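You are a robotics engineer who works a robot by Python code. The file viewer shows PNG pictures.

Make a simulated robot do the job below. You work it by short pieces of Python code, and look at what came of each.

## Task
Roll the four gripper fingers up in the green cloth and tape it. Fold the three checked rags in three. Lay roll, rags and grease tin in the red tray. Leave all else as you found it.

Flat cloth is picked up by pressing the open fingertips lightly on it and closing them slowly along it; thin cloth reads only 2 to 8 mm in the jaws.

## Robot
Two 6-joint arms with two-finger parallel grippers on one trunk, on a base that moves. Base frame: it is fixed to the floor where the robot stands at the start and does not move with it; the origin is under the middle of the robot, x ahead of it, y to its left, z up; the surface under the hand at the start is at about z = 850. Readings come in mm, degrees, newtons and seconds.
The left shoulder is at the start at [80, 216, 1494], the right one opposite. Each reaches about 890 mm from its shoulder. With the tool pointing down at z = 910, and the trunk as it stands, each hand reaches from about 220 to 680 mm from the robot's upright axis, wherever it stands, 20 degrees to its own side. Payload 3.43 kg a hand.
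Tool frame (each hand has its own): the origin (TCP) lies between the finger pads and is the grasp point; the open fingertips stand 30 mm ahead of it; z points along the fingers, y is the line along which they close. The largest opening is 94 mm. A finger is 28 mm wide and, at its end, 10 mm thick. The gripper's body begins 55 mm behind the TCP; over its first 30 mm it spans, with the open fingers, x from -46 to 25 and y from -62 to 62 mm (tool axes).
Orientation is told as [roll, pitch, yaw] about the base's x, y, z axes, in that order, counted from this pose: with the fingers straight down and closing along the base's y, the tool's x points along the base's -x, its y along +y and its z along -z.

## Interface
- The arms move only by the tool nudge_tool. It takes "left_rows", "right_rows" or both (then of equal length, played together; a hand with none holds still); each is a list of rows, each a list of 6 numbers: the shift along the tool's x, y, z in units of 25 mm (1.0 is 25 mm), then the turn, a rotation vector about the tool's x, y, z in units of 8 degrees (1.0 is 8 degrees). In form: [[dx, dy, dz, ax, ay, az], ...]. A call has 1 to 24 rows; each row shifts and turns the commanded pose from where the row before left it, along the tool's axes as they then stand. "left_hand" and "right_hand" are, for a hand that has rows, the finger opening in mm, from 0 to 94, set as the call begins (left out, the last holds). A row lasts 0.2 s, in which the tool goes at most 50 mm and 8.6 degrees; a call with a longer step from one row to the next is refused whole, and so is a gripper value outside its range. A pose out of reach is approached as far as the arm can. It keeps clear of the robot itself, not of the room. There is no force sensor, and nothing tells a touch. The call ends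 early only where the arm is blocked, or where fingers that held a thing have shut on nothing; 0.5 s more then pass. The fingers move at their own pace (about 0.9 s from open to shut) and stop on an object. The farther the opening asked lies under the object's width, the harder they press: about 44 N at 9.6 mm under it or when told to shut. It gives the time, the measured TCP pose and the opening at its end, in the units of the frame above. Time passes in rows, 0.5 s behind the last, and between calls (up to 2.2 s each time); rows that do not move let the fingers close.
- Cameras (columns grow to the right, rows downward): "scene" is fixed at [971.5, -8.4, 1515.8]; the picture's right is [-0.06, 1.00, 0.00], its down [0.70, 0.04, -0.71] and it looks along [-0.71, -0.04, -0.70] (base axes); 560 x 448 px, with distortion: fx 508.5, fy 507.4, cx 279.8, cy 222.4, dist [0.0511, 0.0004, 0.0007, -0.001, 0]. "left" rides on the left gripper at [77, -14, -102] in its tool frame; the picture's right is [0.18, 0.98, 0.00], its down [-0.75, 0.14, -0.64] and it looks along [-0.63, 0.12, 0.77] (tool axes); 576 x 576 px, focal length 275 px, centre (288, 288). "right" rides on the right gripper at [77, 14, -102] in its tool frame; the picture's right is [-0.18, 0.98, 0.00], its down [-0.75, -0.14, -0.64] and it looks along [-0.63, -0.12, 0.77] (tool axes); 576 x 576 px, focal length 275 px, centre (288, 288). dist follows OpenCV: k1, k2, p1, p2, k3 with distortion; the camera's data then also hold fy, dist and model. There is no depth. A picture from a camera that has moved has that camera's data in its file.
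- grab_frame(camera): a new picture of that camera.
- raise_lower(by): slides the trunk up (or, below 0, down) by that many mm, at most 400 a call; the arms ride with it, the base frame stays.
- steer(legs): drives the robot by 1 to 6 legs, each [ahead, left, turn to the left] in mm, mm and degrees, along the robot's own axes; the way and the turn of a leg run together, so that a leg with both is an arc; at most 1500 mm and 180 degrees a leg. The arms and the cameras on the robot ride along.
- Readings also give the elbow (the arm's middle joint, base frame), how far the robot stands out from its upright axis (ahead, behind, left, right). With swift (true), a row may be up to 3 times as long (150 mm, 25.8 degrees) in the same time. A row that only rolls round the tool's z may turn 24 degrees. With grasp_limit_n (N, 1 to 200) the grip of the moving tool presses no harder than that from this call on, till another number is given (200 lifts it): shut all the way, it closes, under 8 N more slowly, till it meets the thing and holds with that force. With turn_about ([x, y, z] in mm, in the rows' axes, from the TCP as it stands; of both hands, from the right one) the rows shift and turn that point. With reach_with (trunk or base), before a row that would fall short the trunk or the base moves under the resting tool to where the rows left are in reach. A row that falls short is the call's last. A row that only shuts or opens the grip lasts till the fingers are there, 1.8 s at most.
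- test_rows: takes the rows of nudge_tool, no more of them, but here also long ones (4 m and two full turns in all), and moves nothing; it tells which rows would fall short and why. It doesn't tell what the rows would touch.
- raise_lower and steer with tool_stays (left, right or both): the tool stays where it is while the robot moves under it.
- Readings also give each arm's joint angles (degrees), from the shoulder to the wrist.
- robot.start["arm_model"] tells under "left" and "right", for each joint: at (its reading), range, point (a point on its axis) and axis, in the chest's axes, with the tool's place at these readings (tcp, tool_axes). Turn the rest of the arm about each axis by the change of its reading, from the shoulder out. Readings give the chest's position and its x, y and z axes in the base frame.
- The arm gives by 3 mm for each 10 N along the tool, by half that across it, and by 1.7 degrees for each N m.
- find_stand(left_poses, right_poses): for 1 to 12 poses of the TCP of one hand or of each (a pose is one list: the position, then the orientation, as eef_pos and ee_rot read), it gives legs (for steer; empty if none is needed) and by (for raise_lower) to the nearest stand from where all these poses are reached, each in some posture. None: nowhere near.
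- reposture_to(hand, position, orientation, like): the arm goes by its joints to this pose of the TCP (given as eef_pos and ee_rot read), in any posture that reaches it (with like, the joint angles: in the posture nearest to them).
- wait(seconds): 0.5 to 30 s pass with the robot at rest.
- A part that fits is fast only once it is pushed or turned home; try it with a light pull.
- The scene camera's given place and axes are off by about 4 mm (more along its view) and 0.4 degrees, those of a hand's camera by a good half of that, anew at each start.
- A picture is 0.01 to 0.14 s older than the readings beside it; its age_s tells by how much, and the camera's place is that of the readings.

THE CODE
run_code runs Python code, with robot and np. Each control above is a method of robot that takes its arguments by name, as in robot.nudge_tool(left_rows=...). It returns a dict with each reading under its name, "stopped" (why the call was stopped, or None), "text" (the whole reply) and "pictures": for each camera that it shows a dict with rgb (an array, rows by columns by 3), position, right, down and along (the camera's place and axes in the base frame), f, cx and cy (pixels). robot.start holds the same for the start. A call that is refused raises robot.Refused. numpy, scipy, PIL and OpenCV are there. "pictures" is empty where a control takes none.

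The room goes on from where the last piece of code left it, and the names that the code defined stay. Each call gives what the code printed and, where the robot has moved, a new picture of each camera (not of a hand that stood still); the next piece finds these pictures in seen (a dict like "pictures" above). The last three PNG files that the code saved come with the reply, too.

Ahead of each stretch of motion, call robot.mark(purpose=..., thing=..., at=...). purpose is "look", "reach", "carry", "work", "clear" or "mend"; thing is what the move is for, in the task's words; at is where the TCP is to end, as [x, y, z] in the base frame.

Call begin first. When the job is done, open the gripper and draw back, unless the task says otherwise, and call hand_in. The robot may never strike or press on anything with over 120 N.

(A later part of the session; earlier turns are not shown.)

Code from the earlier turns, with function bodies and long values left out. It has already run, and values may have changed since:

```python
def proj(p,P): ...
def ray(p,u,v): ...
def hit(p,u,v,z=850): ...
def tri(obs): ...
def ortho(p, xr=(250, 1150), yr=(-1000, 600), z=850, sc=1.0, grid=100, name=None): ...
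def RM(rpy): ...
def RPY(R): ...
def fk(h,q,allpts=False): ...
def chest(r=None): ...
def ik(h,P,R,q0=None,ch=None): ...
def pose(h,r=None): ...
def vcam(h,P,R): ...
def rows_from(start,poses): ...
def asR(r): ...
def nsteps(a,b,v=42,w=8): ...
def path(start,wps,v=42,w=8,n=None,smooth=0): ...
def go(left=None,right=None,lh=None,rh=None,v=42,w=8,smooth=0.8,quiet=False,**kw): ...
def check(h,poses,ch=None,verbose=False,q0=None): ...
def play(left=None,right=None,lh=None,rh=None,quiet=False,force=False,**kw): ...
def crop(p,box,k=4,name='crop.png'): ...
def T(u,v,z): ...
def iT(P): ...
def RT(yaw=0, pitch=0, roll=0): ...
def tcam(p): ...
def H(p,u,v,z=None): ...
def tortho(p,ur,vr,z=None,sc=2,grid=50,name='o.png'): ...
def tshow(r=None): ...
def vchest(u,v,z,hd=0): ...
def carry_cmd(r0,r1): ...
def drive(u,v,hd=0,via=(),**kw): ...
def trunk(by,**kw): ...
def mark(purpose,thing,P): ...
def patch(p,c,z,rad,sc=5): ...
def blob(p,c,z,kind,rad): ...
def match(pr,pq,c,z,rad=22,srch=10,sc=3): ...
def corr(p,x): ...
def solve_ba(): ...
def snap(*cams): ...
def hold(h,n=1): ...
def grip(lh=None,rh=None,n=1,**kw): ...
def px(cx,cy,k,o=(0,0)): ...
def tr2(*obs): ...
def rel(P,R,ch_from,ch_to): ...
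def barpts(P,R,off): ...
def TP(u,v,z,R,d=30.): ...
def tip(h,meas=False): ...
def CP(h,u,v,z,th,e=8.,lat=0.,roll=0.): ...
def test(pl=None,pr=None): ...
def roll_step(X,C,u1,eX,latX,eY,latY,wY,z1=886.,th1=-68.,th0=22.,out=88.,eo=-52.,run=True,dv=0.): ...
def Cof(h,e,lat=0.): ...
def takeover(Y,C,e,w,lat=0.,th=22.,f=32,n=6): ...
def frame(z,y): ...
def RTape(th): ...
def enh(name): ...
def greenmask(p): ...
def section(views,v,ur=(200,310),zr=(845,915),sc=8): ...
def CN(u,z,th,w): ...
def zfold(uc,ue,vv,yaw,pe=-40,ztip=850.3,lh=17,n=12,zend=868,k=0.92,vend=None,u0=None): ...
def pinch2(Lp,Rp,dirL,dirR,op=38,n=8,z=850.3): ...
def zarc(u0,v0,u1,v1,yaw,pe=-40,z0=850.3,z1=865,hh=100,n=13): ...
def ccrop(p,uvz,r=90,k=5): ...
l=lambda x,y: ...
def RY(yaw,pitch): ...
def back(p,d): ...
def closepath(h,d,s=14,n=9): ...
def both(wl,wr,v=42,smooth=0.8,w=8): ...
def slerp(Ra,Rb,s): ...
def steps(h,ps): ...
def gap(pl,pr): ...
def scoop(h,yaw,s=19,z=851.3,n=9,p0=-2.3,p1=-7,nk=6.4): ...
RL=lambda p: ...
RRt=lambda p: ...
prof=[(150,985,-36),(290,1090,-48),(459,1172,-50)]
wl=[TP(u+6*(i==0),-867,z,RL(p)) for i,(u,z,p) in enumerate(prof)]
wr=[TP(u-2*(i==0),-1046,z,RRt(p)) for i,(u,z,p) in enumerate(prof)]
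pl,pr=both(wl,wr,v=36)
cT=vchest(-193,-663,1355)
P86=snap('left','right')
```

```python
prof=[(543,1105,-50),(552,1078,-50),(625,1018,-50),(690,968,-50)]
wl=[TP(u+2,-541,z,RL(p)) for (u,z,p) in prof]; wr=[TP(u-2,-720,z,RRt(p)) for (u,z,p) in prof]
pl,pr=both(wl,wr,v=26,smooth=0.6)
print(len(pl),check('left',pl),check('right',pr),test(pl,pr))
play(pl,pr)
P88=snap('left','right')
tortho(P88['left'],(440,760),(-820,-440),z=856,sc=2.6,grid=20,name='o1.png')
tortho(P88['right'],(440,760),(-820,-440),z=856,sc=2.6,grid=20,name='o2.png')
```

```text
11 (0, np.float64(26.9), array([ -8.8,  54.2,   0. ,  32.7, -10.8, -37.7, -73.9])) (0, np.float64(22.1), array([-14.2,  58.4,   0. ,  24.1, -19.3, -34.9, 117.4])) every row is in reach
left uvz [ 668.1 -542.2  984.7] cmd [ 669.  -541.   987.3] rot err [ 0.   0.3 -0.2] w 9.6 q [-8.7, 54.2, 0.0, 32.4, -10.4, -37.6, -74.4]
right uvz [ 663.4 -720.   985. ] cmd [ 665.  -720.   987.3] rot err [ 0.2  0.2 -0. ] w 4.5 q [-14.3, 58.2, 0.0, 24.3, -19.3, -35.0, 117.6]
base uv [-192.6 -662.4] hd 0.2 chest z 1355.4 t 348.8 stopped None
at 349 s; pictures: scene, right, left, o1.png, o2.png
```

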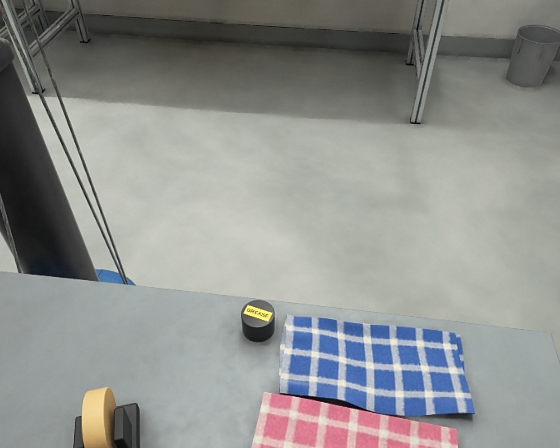

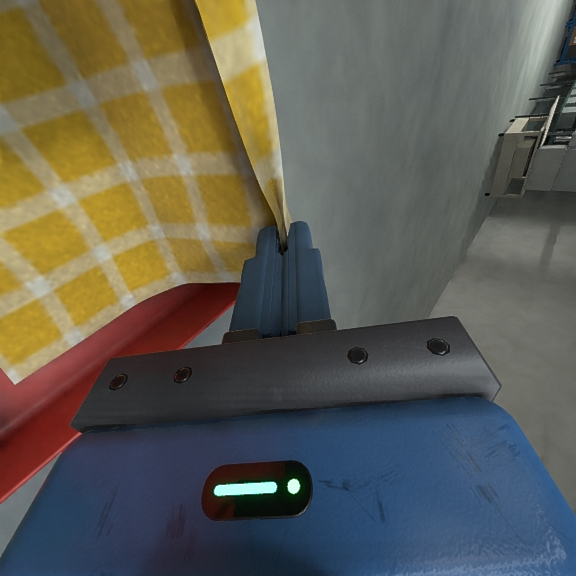

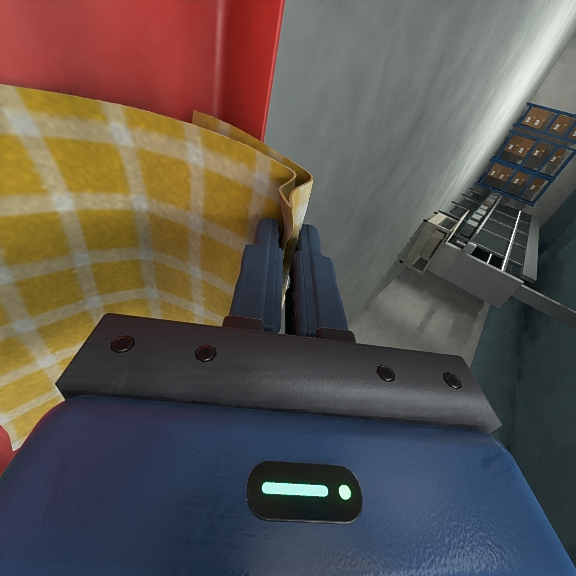

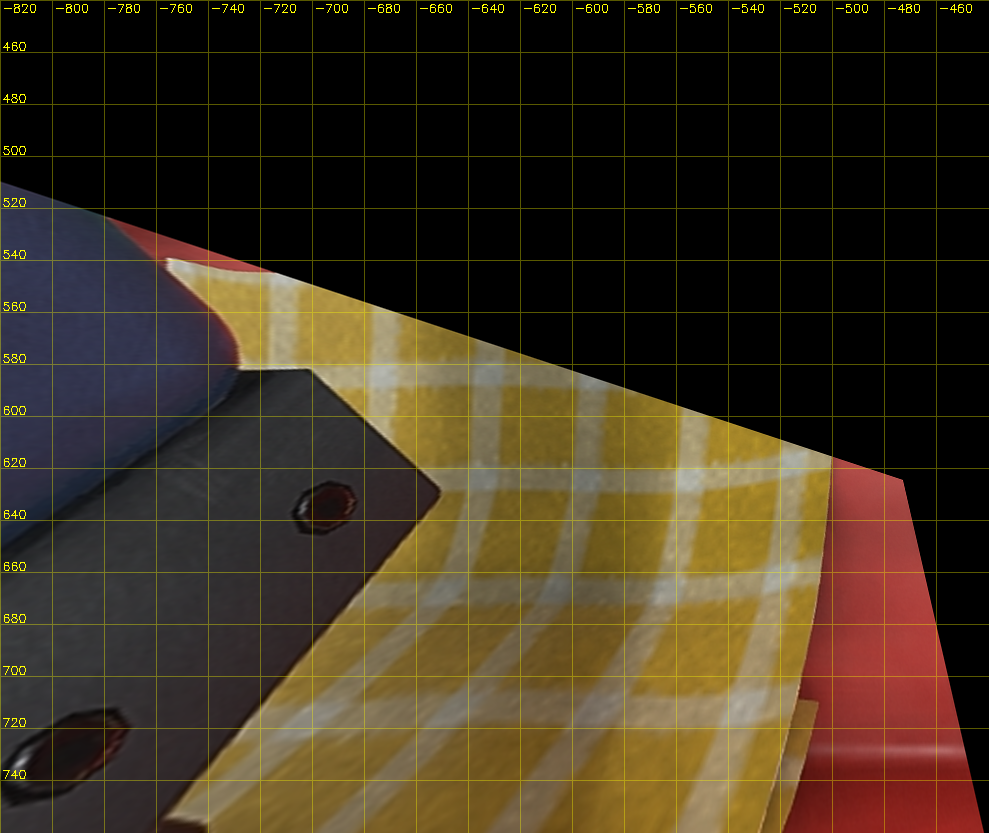

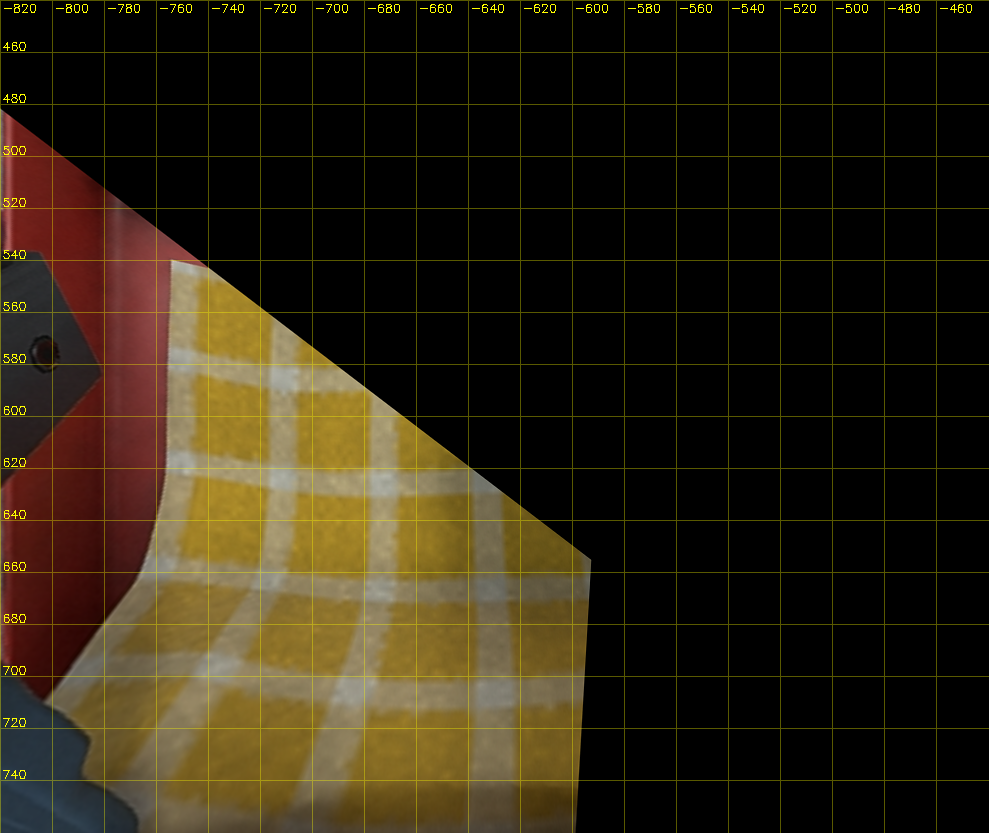

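```python
prof=[(664,953,-46),(625,936,-41),(594,904,-35),(578,880,-32),(573,868,-30)]
wl=[TP(u+1,-540,z,RL(p)) for (u,z,p) in prof]; wr=[TP(u+1,-718,z,RRt(p)) for (u,z,p) in prof]
pl,pr=both(wl,wr,v=22,smooth=0.6)
print(len(pl),check('left',pl),check('right',pr),test(pl,pr))
play(pl,pr)
P89=snap('left','right')
crop(P89['left'],(130,60,450,380),3,'a.png'); crop(P89['right'],(130,0,450,320),3,'b.png')
```

```text
7 (0, np.float64(38.9), array([ -9.3,  39.1,   0. ,  52.9,  -5.1, -62.4, -77.7])) (0, np.float64(30.7), array([-15.8,  42.7,   0. ,  46.2,  -9.1, -60.2, 110.5])) every row is in reach
left uvz [ 557.1 -540.5  892. ] cmd [ 559. -540.  894.] rot err [-0.1  0.3 -0.3] w 9.8 q [-9.3, 38.8, 0.0, 53.3, -4.8, -62.7, -78.1]
right uvz [ 557.1 -718.2  892. ] cmd [ 559. -718.  894.] rot err [0.4 0.  0.1] w 4.5 q [-15.7, 42.1, 0.0, 47.1, -8.6, -60.4, 110.2]
base uv [-192.6 -662.4] hd 0.2 chest z 1355.4 t 351.2 stopped None
at 351 s; pictures: scene, right, left, a.png, b.png
```

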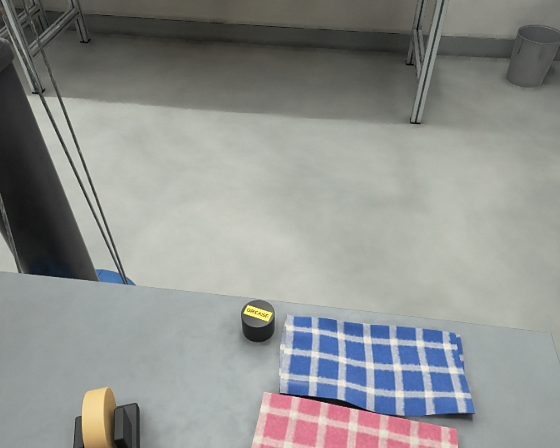

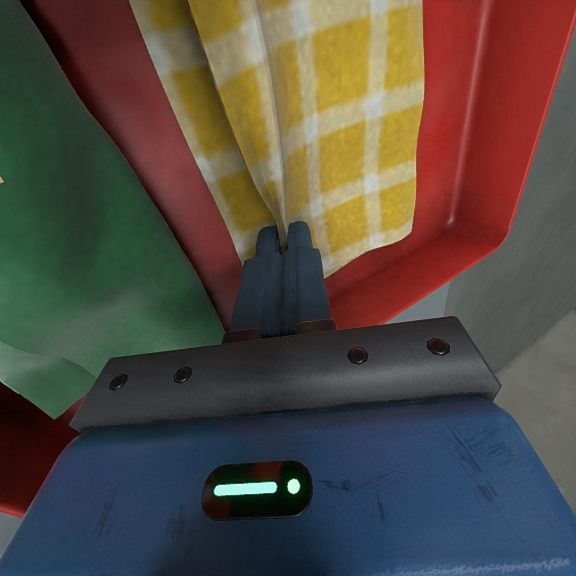

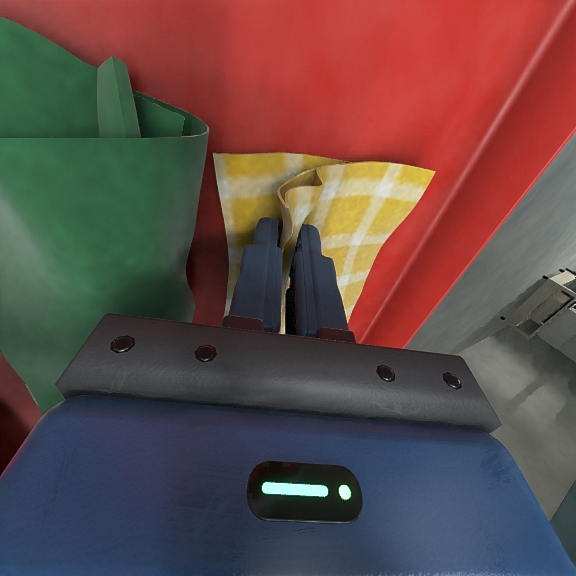

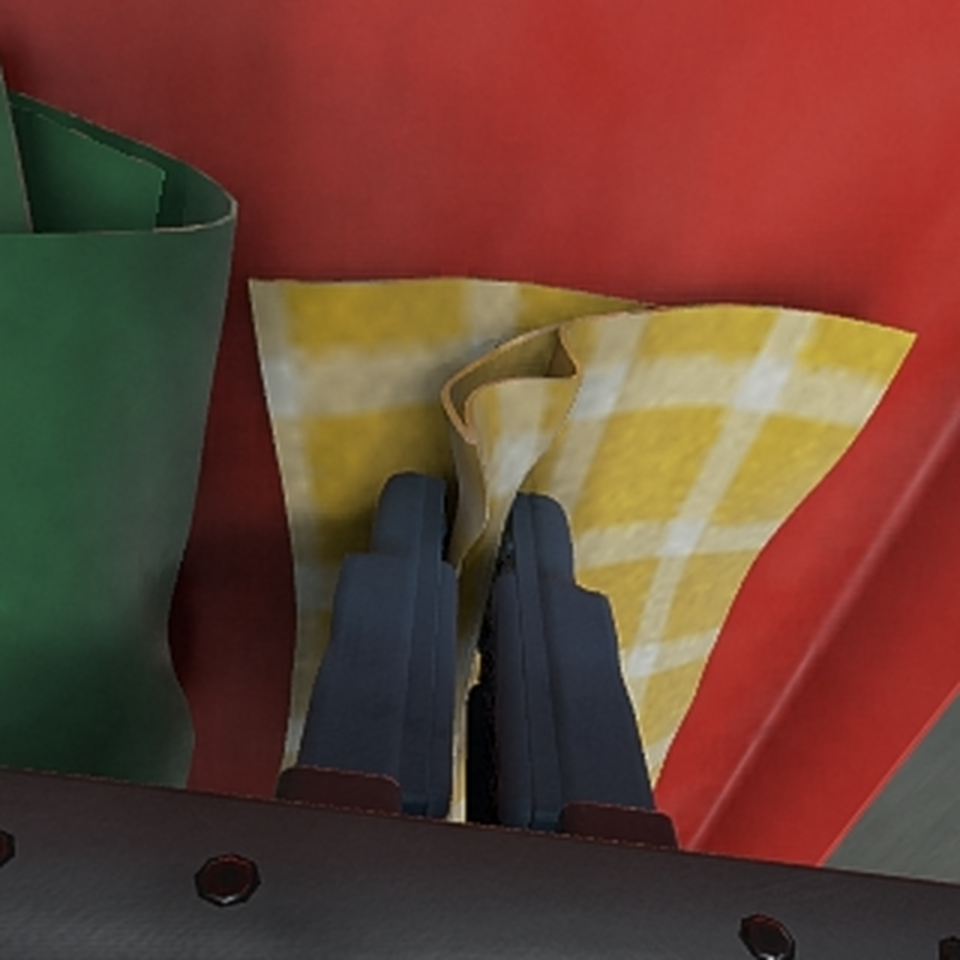

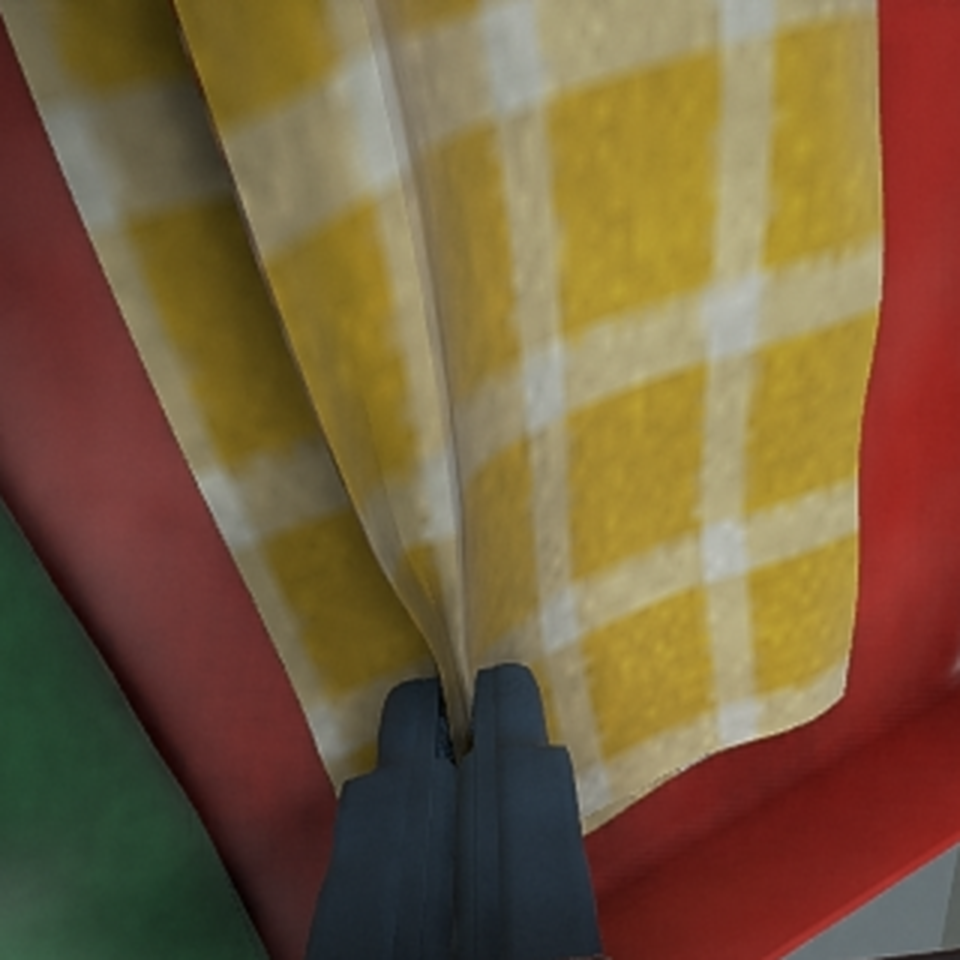

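```python
a=TP(569,-540,870,RL(-38)); b=TP(569,-718,870,RRt(-38))
play([a],[b],quiet=True)
pl=[a,back(a,1),back(a,6),back(a,18),back(a,36)]; pr=[b,back(b,1),back(b,6),back(b,18),back(b,36)]
# on to the posture for the blue packet
ch0=chest(); chB=vchest(-292,115,1355,0)
wl=[TP(535,-540,955,RL(-34)),TP(520,-545,1000,RL(-28))]; wr=[TP(535,-718,955,RRt(-34)),TP(520,-725,1000,RRt(-28))]
n=max(len(path(pl[-1],wl,42)),len(path(pr[-1],wr,42)))
pl+=path(pl[-1],wl,42,n=n,smooth=0.8); pr+=path(pr[-1],wr,42,n=n,smooth=0.8)
print(len(pl),check('left',pl),check('right',pr),test(pl,pr))
mark('clear','yellow checked rag',pl[-1][0])
play(pl,pr,lh=22,rh=20)
P90=snap('left','right')
tortho(P90['left'],(400,760),(-820,-440),z=860,sc=2.6,grid=20,name='o1.png')
tortho(P90['right'],(400,760),(-820,-440),z=860,sc=2.6,grid=20,name='o2.png')
```

```text
8 (0, np.float64(22.3), array([-10.6,  34.9,   0. ,  85.4,  -4.9, -92.7, -79. ])) (0, np.float64(23.3), array([-16.4,  36.8,   0. ,  81.9,  -7.7, -91.7, 106.5])) every row is in reach
left uvz [ 504.3 -545.1 1024.1] cmd [ 505.9 -545.  1026.5] rot err [-0.1  0.4 -0.4] w 21.7 q [-10.5, 34.6, 0.0, 85.6, -4.4, -92.8, -79.3]
right uvz [ 503.7 -725.7 1024.7] cmd [ 505.9 -725.  1026.5] rot err [ 0.2  0.2 -0.1] w 19.5 q [-16.4, 36.4, 0.0, 82.4, -7.6, -91.9, 106.7]
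base uv [-192.6 -662.4] hd 0.2 chest z 1355.3 t 354.8 stopped None
at 355 s; pictures: scene, right, left, o1.png, o2.png
```

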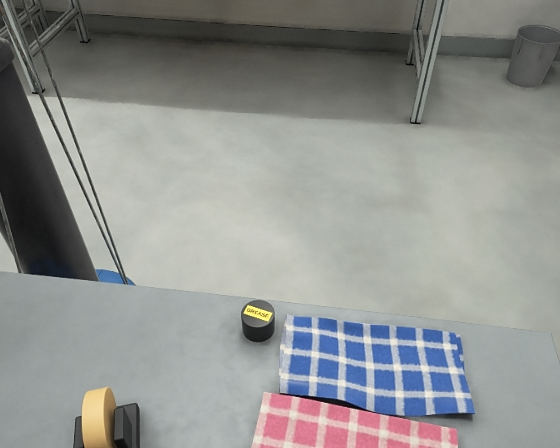

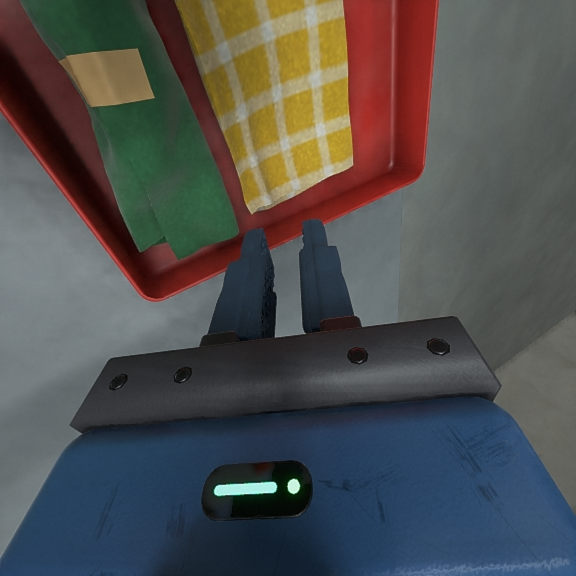

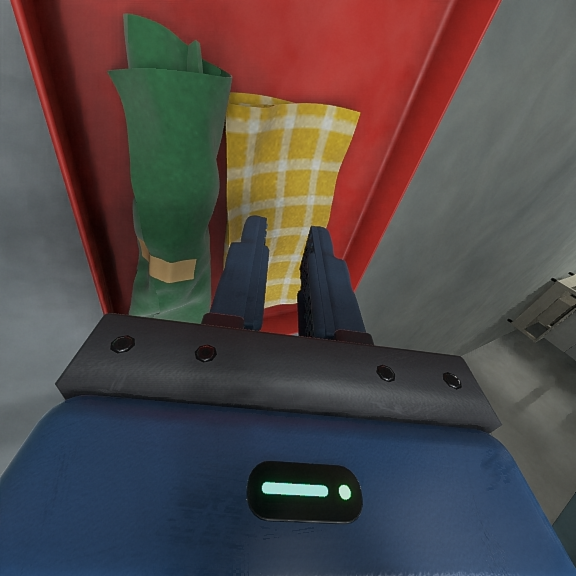

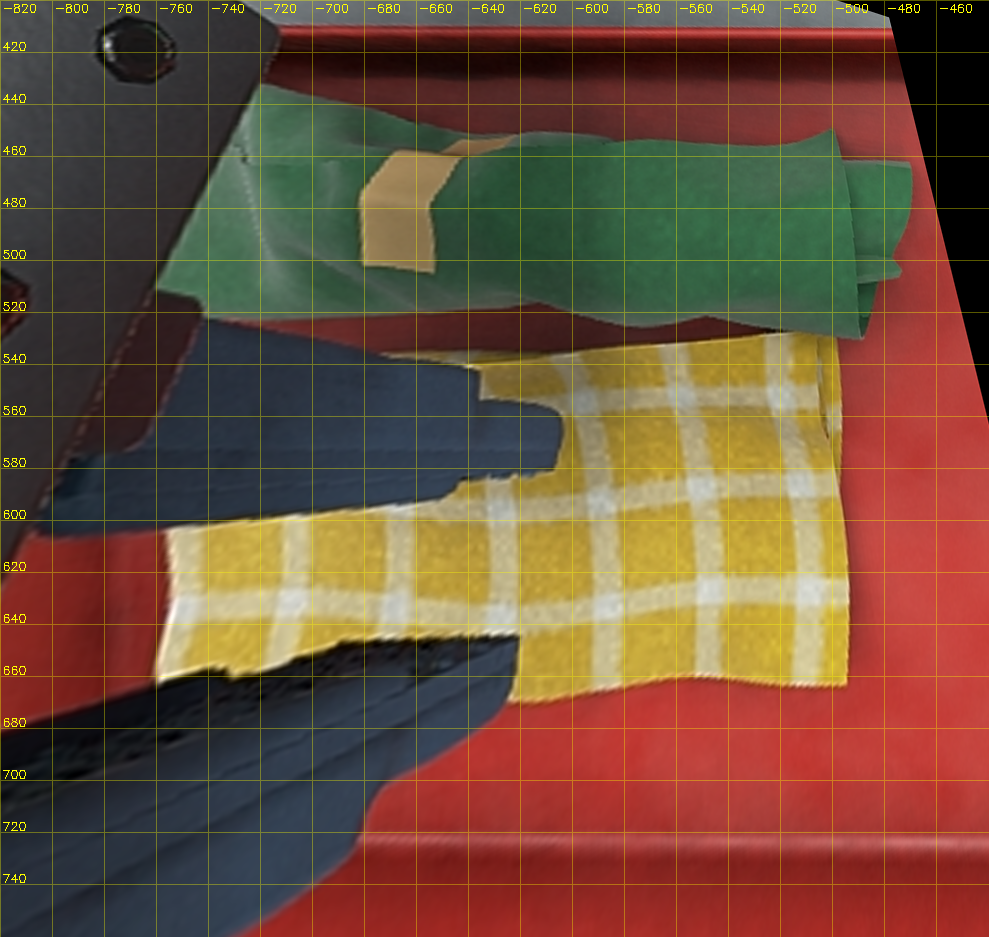

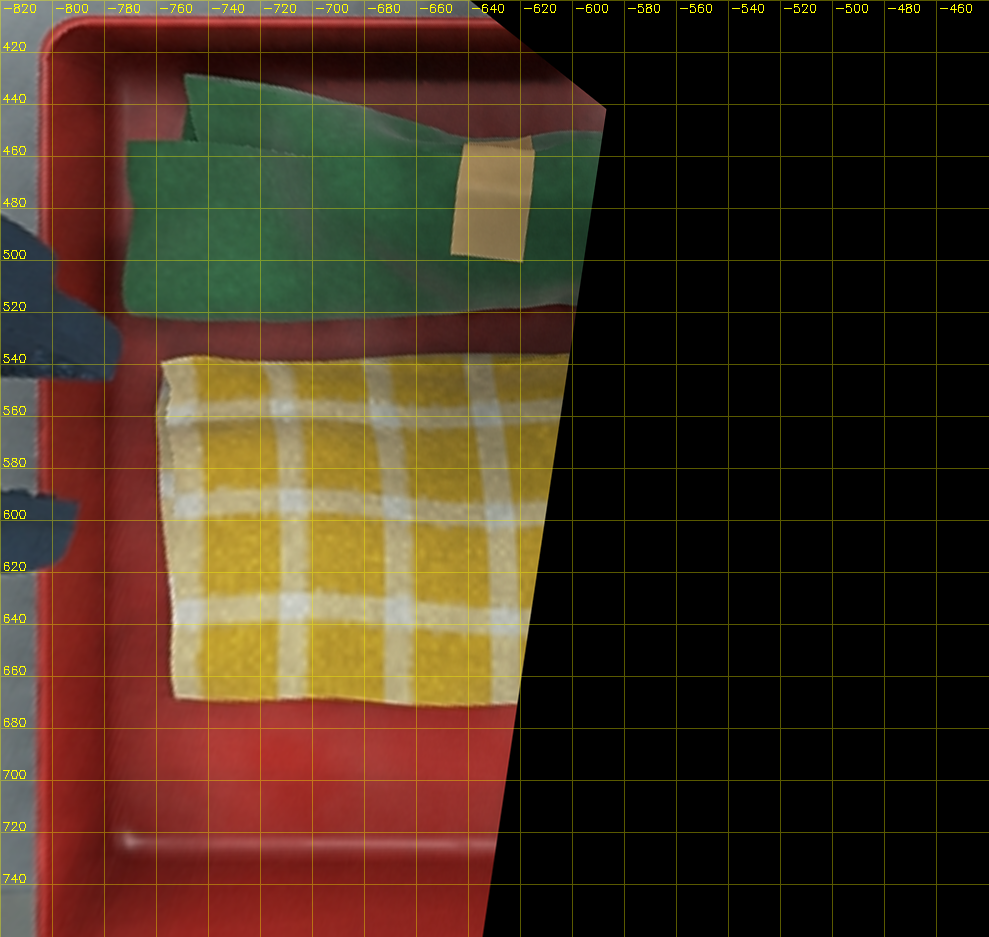

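```python
ch0=chest(); chB=vchest(-292,115,1355,0)
Lr=rel(*TP(66,205,935,RT(-90,-21)),chB,ch0); Rr=rel(*TP(66,25,935,RT(-90,-21)),chB,ch0)
wl=[TP(380,-560,985,RT(-89,-26)),Lr]; wr=[TP(380,-740,985,RT(-91,-26)),Rr]
pl,pr=both(wl,wr,v=46)
print(len(pl),check('left',pl),check('right',pr),test(pl,pr))
mark('reach','blue checked rag',TP(50,205,852,RT(-90))[0])
play(pl,pr,lh=42,rh=42,quiet=True)
drive(-292,115,0)
P91=snap()
tortho(P91['left'],(-20,220),(-60,290),z=856,sc=3,grid=20,name='o1.png')
tortho(P91['right'],(-20,220),(-60,290),z=856,sc=3,grid=20,name='o2.png')
```

```text
8 (0, np.float64(5.8), array([ -33.3,  -13.4,    0. ,  140.1,  -12. , -108.6,  -62.3])) (0, np.float64(5.6), array([ -33.3,  -13.4,    0. ,  140.1,  -12. , -108.6,  117.7])) every row is in reach
[[-96.53928204309248, 777.7814094397384, 0.0]]
left uvz [ 54.8 204.9 963.3] cmd [ 57.1 204.2 963.4] rot err [ 0.2  0.2 -0.3] w 41.7 q [-33.6, -13.6, 0.0, 140.4, -12.1, -108.9, -62.5]
right uvz [ 54.   23.2 961.8] cmd [ 56.1  24.2 963.2] rot err [0.1 0.2 0. ] w 41.5 q [-33.3, -13.9, 0.0, 140.4, -11.8, -108.4, 117.8]
base uv [-289.2  116.3] hd -0.3 chest z 1355.4 t 362.9 stopped None
at 363 s; pictures: scene, right, left, o1.png, o2.png
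```

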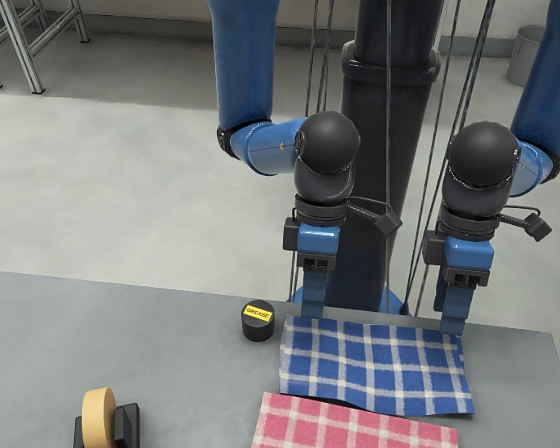

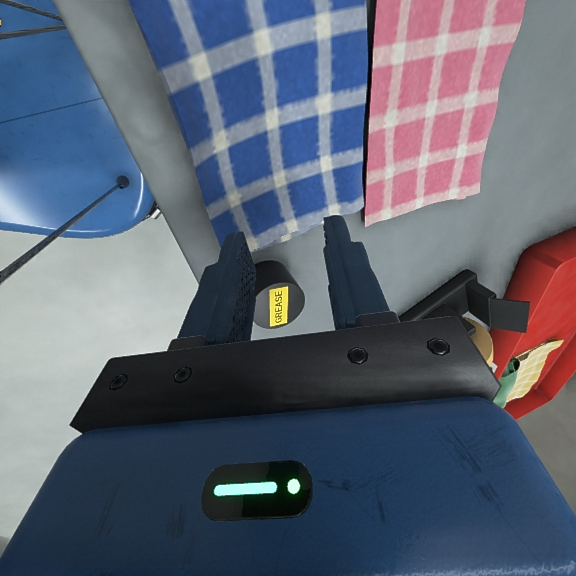

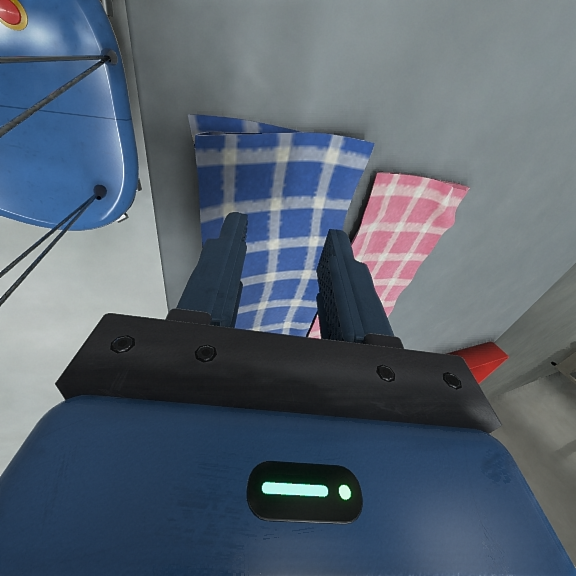

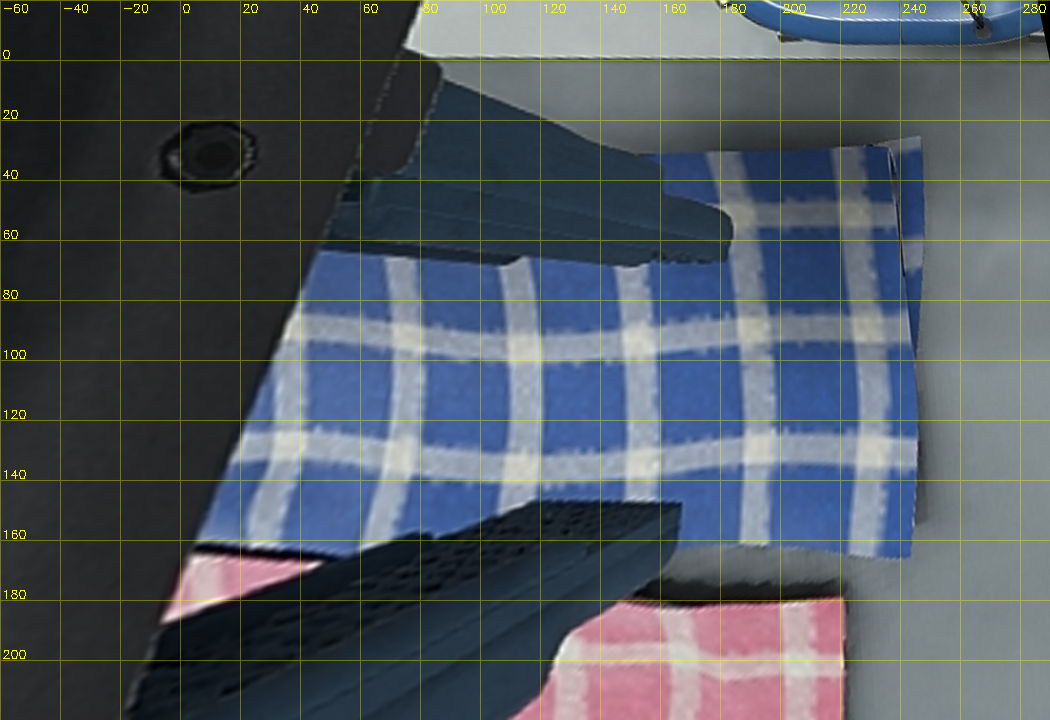

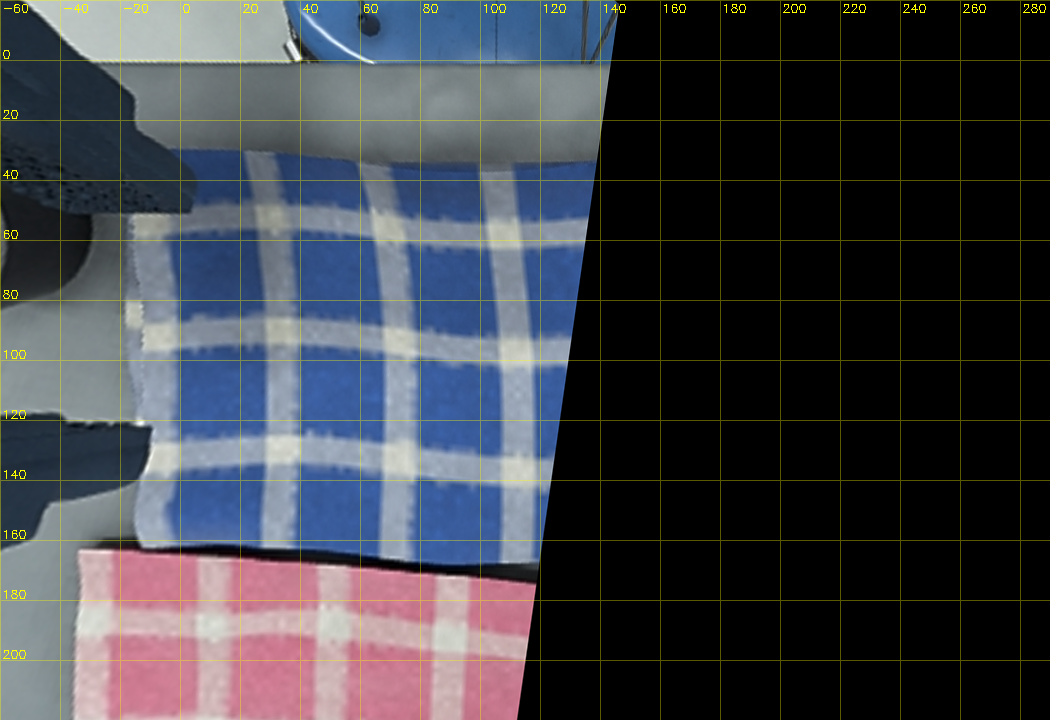

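```python
RA=RT(-90,-1.5)
wl=[TP(53,203,885,RT(-90,-9)),(*TP(49,203,862,RT(-90,-3)),16),(*TP(49,203,852.2,RA),5)]
wr=[TP(53,24,885,RT(-90,-9)),(*TP(49,24,862,RT(-90,-3)),16),(*TP(49,24,852.4,RA),5)]
pl,pr=both(wl,wr,smooth=0.4)
print(gap(pl,pr),check('left',pl),check('right',pr),test(pl,pr))
play(pl,pr)
print(tip('left',True),tip('right',True))
pl=scoop('left',-90,z=851.8,p0=-1.5,p1=-2); pr=scoop('right',-90,z=852,p0=-1.5,p1=-2)
play(pl,pr,lh=0,rh=0,grasp_limit_n=20)
P92=snap('left','right')
crop(P92['left'],(170,90,410,330),4,'a.png'); crop(P92['right'],(170,90,410,330),4,'b.png')
```

```text
[108, 107, 107, 107, 107] (0, np.float64(1.8), array([ -26.9,   -9.7,    0. ,  123.7,   -0.7, -112.6,  -63. ])) (0, np.float64(1.7), array([ -26.5,   -9.7,    0. ,  123.7,   -0.8, -112.7,  115.9])) every row is in reach
left uvz [ 45.4 204.7 882.5] cmd [ 48.2 203.  882.2] rot err [ 0.4  0.1 -0.3] w 41.7 q [-27.3, -10.0, 0.0, 124.0, -1.1, -112.9, -63.1]
right uvz [ 45.3  24.  882.3] cmd [ 48.2  24.  882.4] rot err [ 0.   0.1 -0. ] w 41.5 q [-26.6, -10.2, 0.0, 124.1, -0.7, -112.6, 116.0]
base uv [-289.2  116.3] hd -0.3 chest z 1355.5 t 364.4 stopped None
[ 46.16443242 204.89417745 852.50968617] [ 46.02170462  24.04537574 852.30895531]
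left uvz [ 64.2 204.5 882.7] cmd [ 67.  203.  881.8] rot err [ 0.2  0.1 -0.2] w 9.5 q [-25.7, -7.6, 0.0, 121.7, -1.1, -112.5, -64.6]
right uvz [ 64.5  24.3 882.6] cmd [ 67.  24. 882.] rot err [ 0.2 -0.1  0.1] w 3.0 q [-25.0, -7.7, 0.0, 121.9, -0.7, -112.1, 114.2]
base uv [-289.2  116.4] hd -0.3 chest z 1355.4 t 366.6 stopped None
at 367 s; pictures: scene, right, left, a.png, b.png
```

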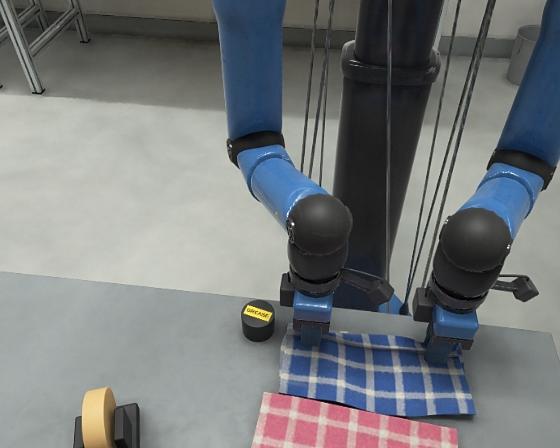

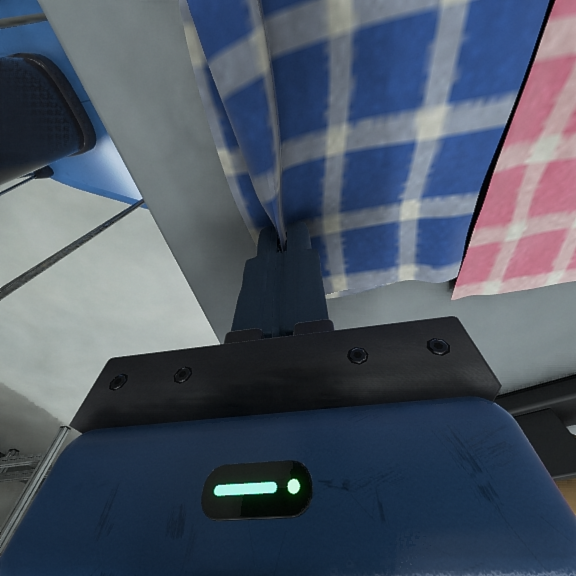

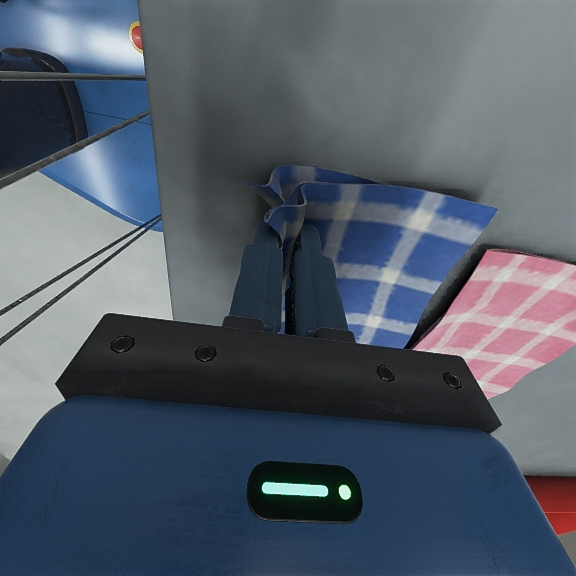

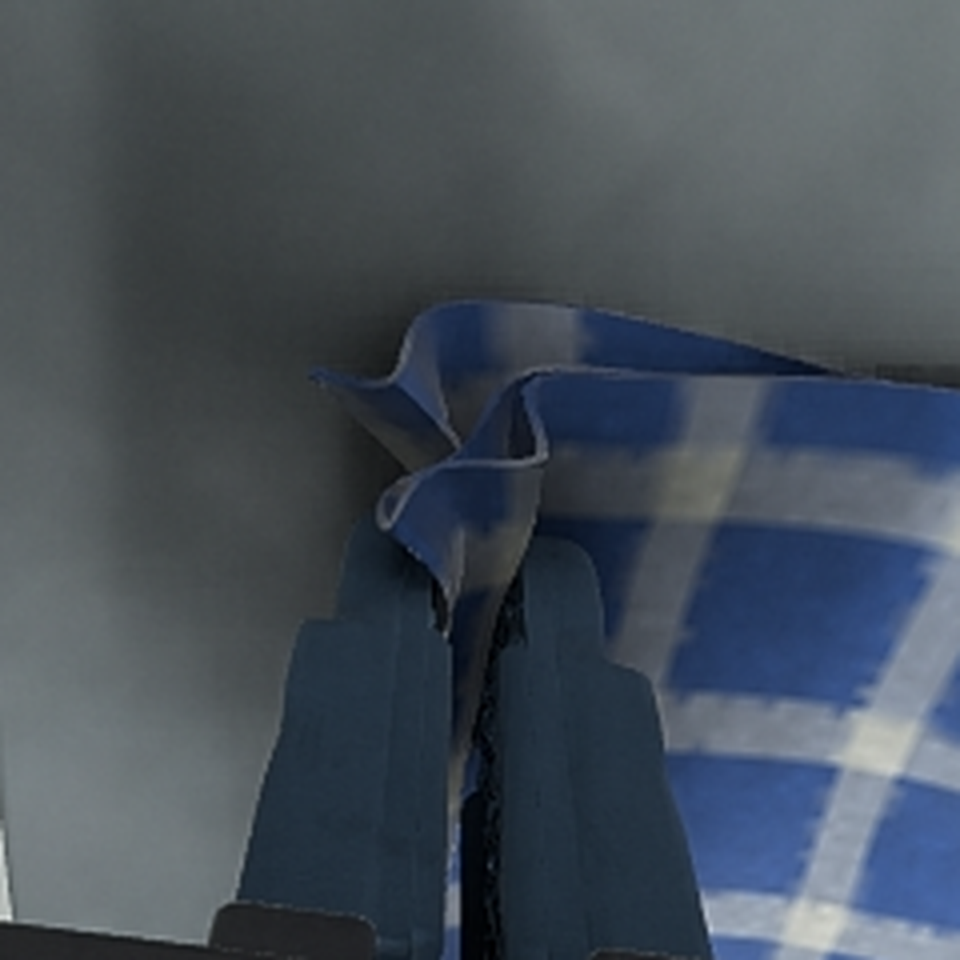

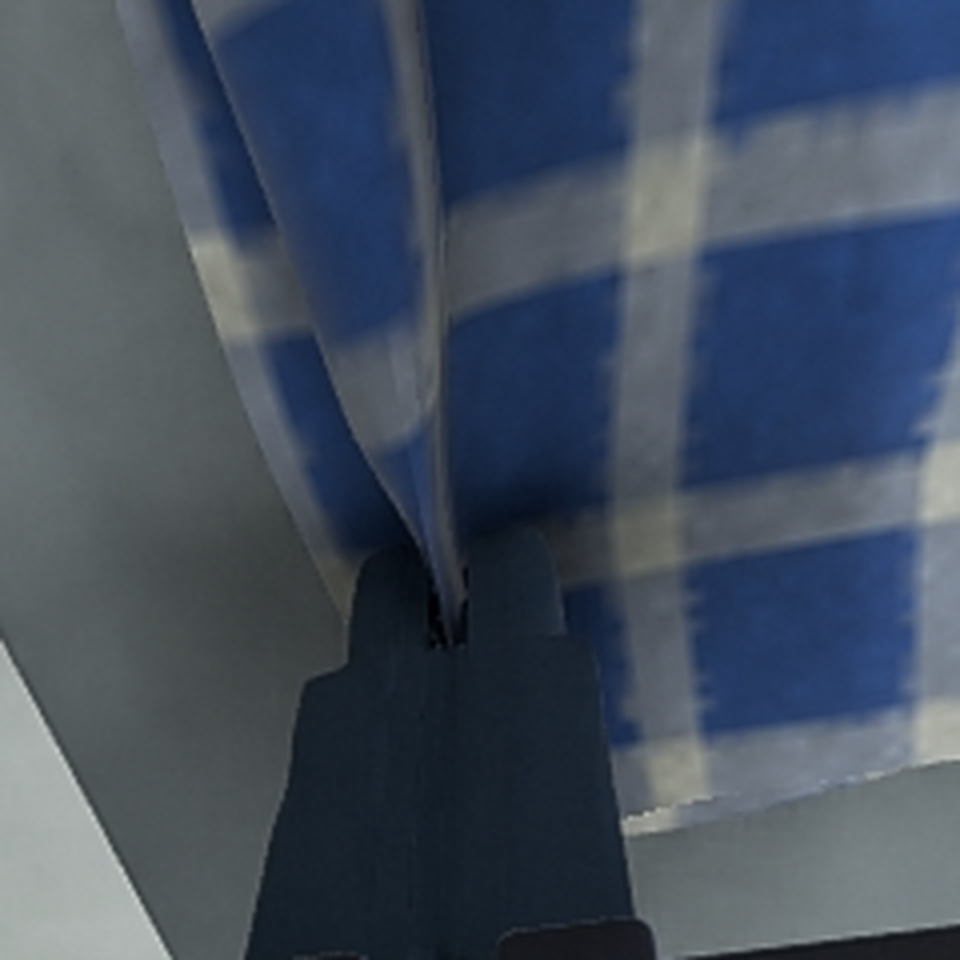

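```python
l0=tip('left'); r0=tip('right')
wl=[(*TP(l0[0]+2,l0[1],862,RT(-90,-6)),8),(*TP(l0[0]+16,l0[1],905,RT(-90,-17)),16)]
wr=[(*TP(r0[0]+2,r0[1],862,RT(-90,-6)),8),(*TP(r0[0]+16,r0[1],905,RT(-90,-17)),16)]
pl,pr=both(wl,wr,smooth=0.4)
print(check('left',pl),check('right',pr),test(pl,pr))
mark('carry','blue checked rag',TP(605,-220,868,RT(-90,-32))[0])
play(pl,pr)
P93=snap('left','right')
```

```text
(0, np.float64(4.3), array([ -29.9,  -10.8,    0. ,  132.8,   -8.8, -107.1,  -63.5])) (0, np.float64(4.4), array([ -28.9,  -11. ,    0. ,  133. ,   -8.4, -106.8,  115.1])) every row is in reach
left uvz [ 72.4 204.2 933.1] cmd [ 75.2 203.  933.7] rot err [ 0.2  0.1 -0.1] w 5.5 q [-30.2, -11.4, 0.0, 133.3, -9.0, -107.1, -63.4]
right uvz [ 73.9  23.5 932.1] cmd [ 75.2  24.  933.7] rot err [-0.1  0.2  0.3] w 2.9 q [-29.0, -11.3, 0.0, 133.1, -8.3, -106.8, 115.0]
base uv [-289.2  116.3] hd -0.3 chest z 1355.4 t 369.0 stopped None
at 369 s; pictures: scene, right, left
```

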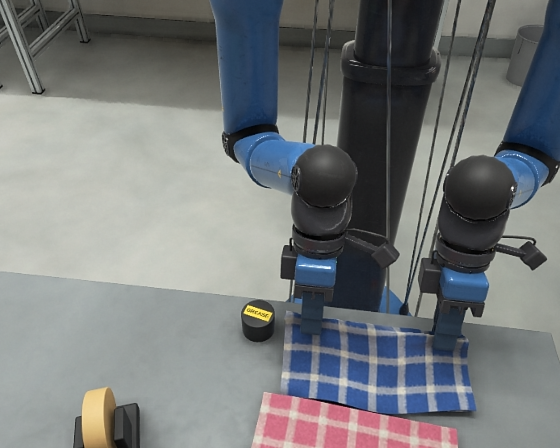

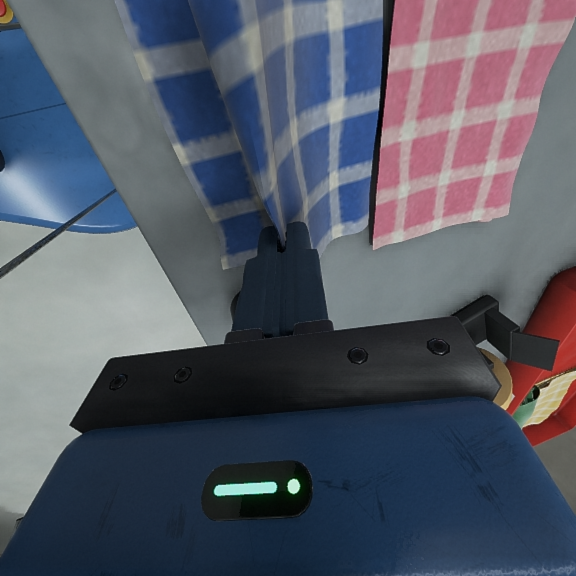

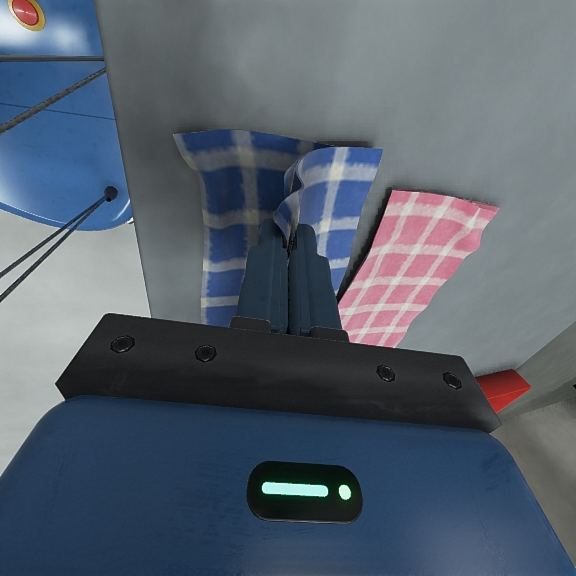

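```python
prof=[(135,1000,-42),(175,1105,-64),(300,1160,-60),(476,1172,-50)]
wl=[TP(u,203,z,RT(-90,p)) for (u,z,p) in prof]; wr=[TP(u,24,z,RT(-90,p)) for (u,z,p) in prof]
pl,pr=both(wl,wr,v=38)
print(len(pl),check('left',pl),check('right',pr),test(pl,pr))
cT=vchest(-192,-308,1355)
for u,z,p in[(705,968,-50),(705,968,-56),(715,968,-56),(715,975,-62),(605,868,-30),(605,870,-38)]:
    print(u,z,p,ik('left',*TP(u,-221,z,RT(-90,p)),ch=cT,q0=[-10,50,0,50,0,-50,-80]))
```

```text
15 (2.6, np.float64(0.0), array([-14.1,  43.2,   0. ,  93.8, -11. , -87.8, -80.2])) (4.0, np.float64(0.0), array([-14. ,  43.2,   0. ,  93.6, -10.4, -87.6,  99.3])) left hand would fall short: row 6 (row 6: joint 3 at its end (1 is at the shoulder); short by 34.0 mm and 8.0 degrees; another posture of the arm reaches the last pose; with reach_with the robot looks for a place from which the rows are in reach)
right hand would fall short: row 5, 6 (row 5: joint 3 at its end (1 is at the shoulder); short by 6.0 mm and 1.0 degrees; another posture of the arm reaches the last pose; with reach_with the robot looks for a place from which the rows are in reach)
705 968 -50 (array([-11.4,  64. ,   0. ,  12.5, -18.5, -27.9, -66.2]), 4.6)
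705 968 -56 (array([-11.7,  58.6,   0. ,  20.1, -23.4, -25.1, -62. ]), 0.0)
715 968 -56 (array([-11.4,  62.3,   0. ,  12.5, -26.4, -20.9, -58.7]), 7.3)
715 975 -62 (array([-11.8,  61. ,   0. ,  12.5, -41.3, -15.7, -44.2]), 1.4)
605 868 -30 (array([-12.2,  49.7,   0. ,  32.9,  -7.5, -53.4, -74.9]), 0.0)
605 870 -38 (array([-12.7,  41.7,   0. ,  45.1, -10.2, -50. , -73.3]), 0.0)
at 369 s; pictures: scene
```

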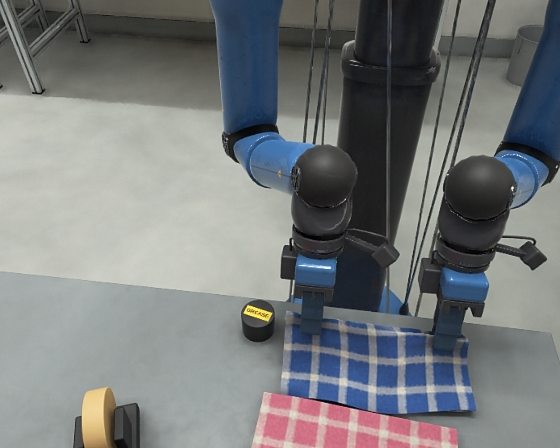

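```python
prof=[(150,1000,-41),(222,1118,-61),(330,1165,-58),(470,1172,-50)]
wl=[TP(u,203,z,RT(-90,p)) for (u,z,p) in prof]; wr=[TP(u,24,z,RT(-90,p)) for (u,z,p) in prof]
pl,pr=both(wl,wr,v=36)
t=test(pl,pr); print(len(pl),check('left',pl),check('right',pr),t)
if t.startswith('every'):
    play(pl,pr)
    P94=snap()
    drive(-193,-308,0,via=[])
    P95=snap('left','right')
```

```text
14 (0, np.float64(3.4), array([-14.3,  42.5,   0. ,  95.2, -11.1, -88.6, -80.2])) (0, np.float64(3.3), array([-14.1,  42.5,   0. ,  95. , -10.5, -88.4,  99.3])) every row is in reach
left uvz [ 447.   201.7 1187.8] cmd [ 447.   203.  1191.3] rot err [ 0.  -0.  -0.2] w 5.1 q [-14.4, 42.1, 0.0, 95.3, -11.0, -88.3, -80.3]
right uvz [ 446.6   22.9 1188.3] cmd [ 447.    24.  1191.3] rot err [ 0.2  0.1 -0.2] w 2.9 q [-14.1, 42.2, 0.0, 95.3, -10.5, -88.4, 99.5]
base uv [-289.2  116.3] hd -0.3 chest z 1355.4 t 372.9 stopped None
[[97.2819210717072, -424.004943118678, 0.2999999999999998]]
left uvz [ 542.2 -210.8 1187.5] cmd [ 542.2 -209.4 1191.2] rot err [ 0.   0.1 -0.3] w 5.1 q [-14.4, 42.1, 0.0, 95.3, -11.1, -88.3, -80.3]
right uvz [ 544.1 -389.4 1187.9] cmd [ 544.3 -388.4 1191. ] rot err [-0.1  0.1 -0.1] w 2.9 q [-14.1, 42.2, 0.0, 95.2, -10.6, -88.4, 99.3]
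base uv [-190.5 -301.9] hd 0.5 chest z 1355.4 t 377.4 stopped None
at 378 s; pictures: scene, right, left
```

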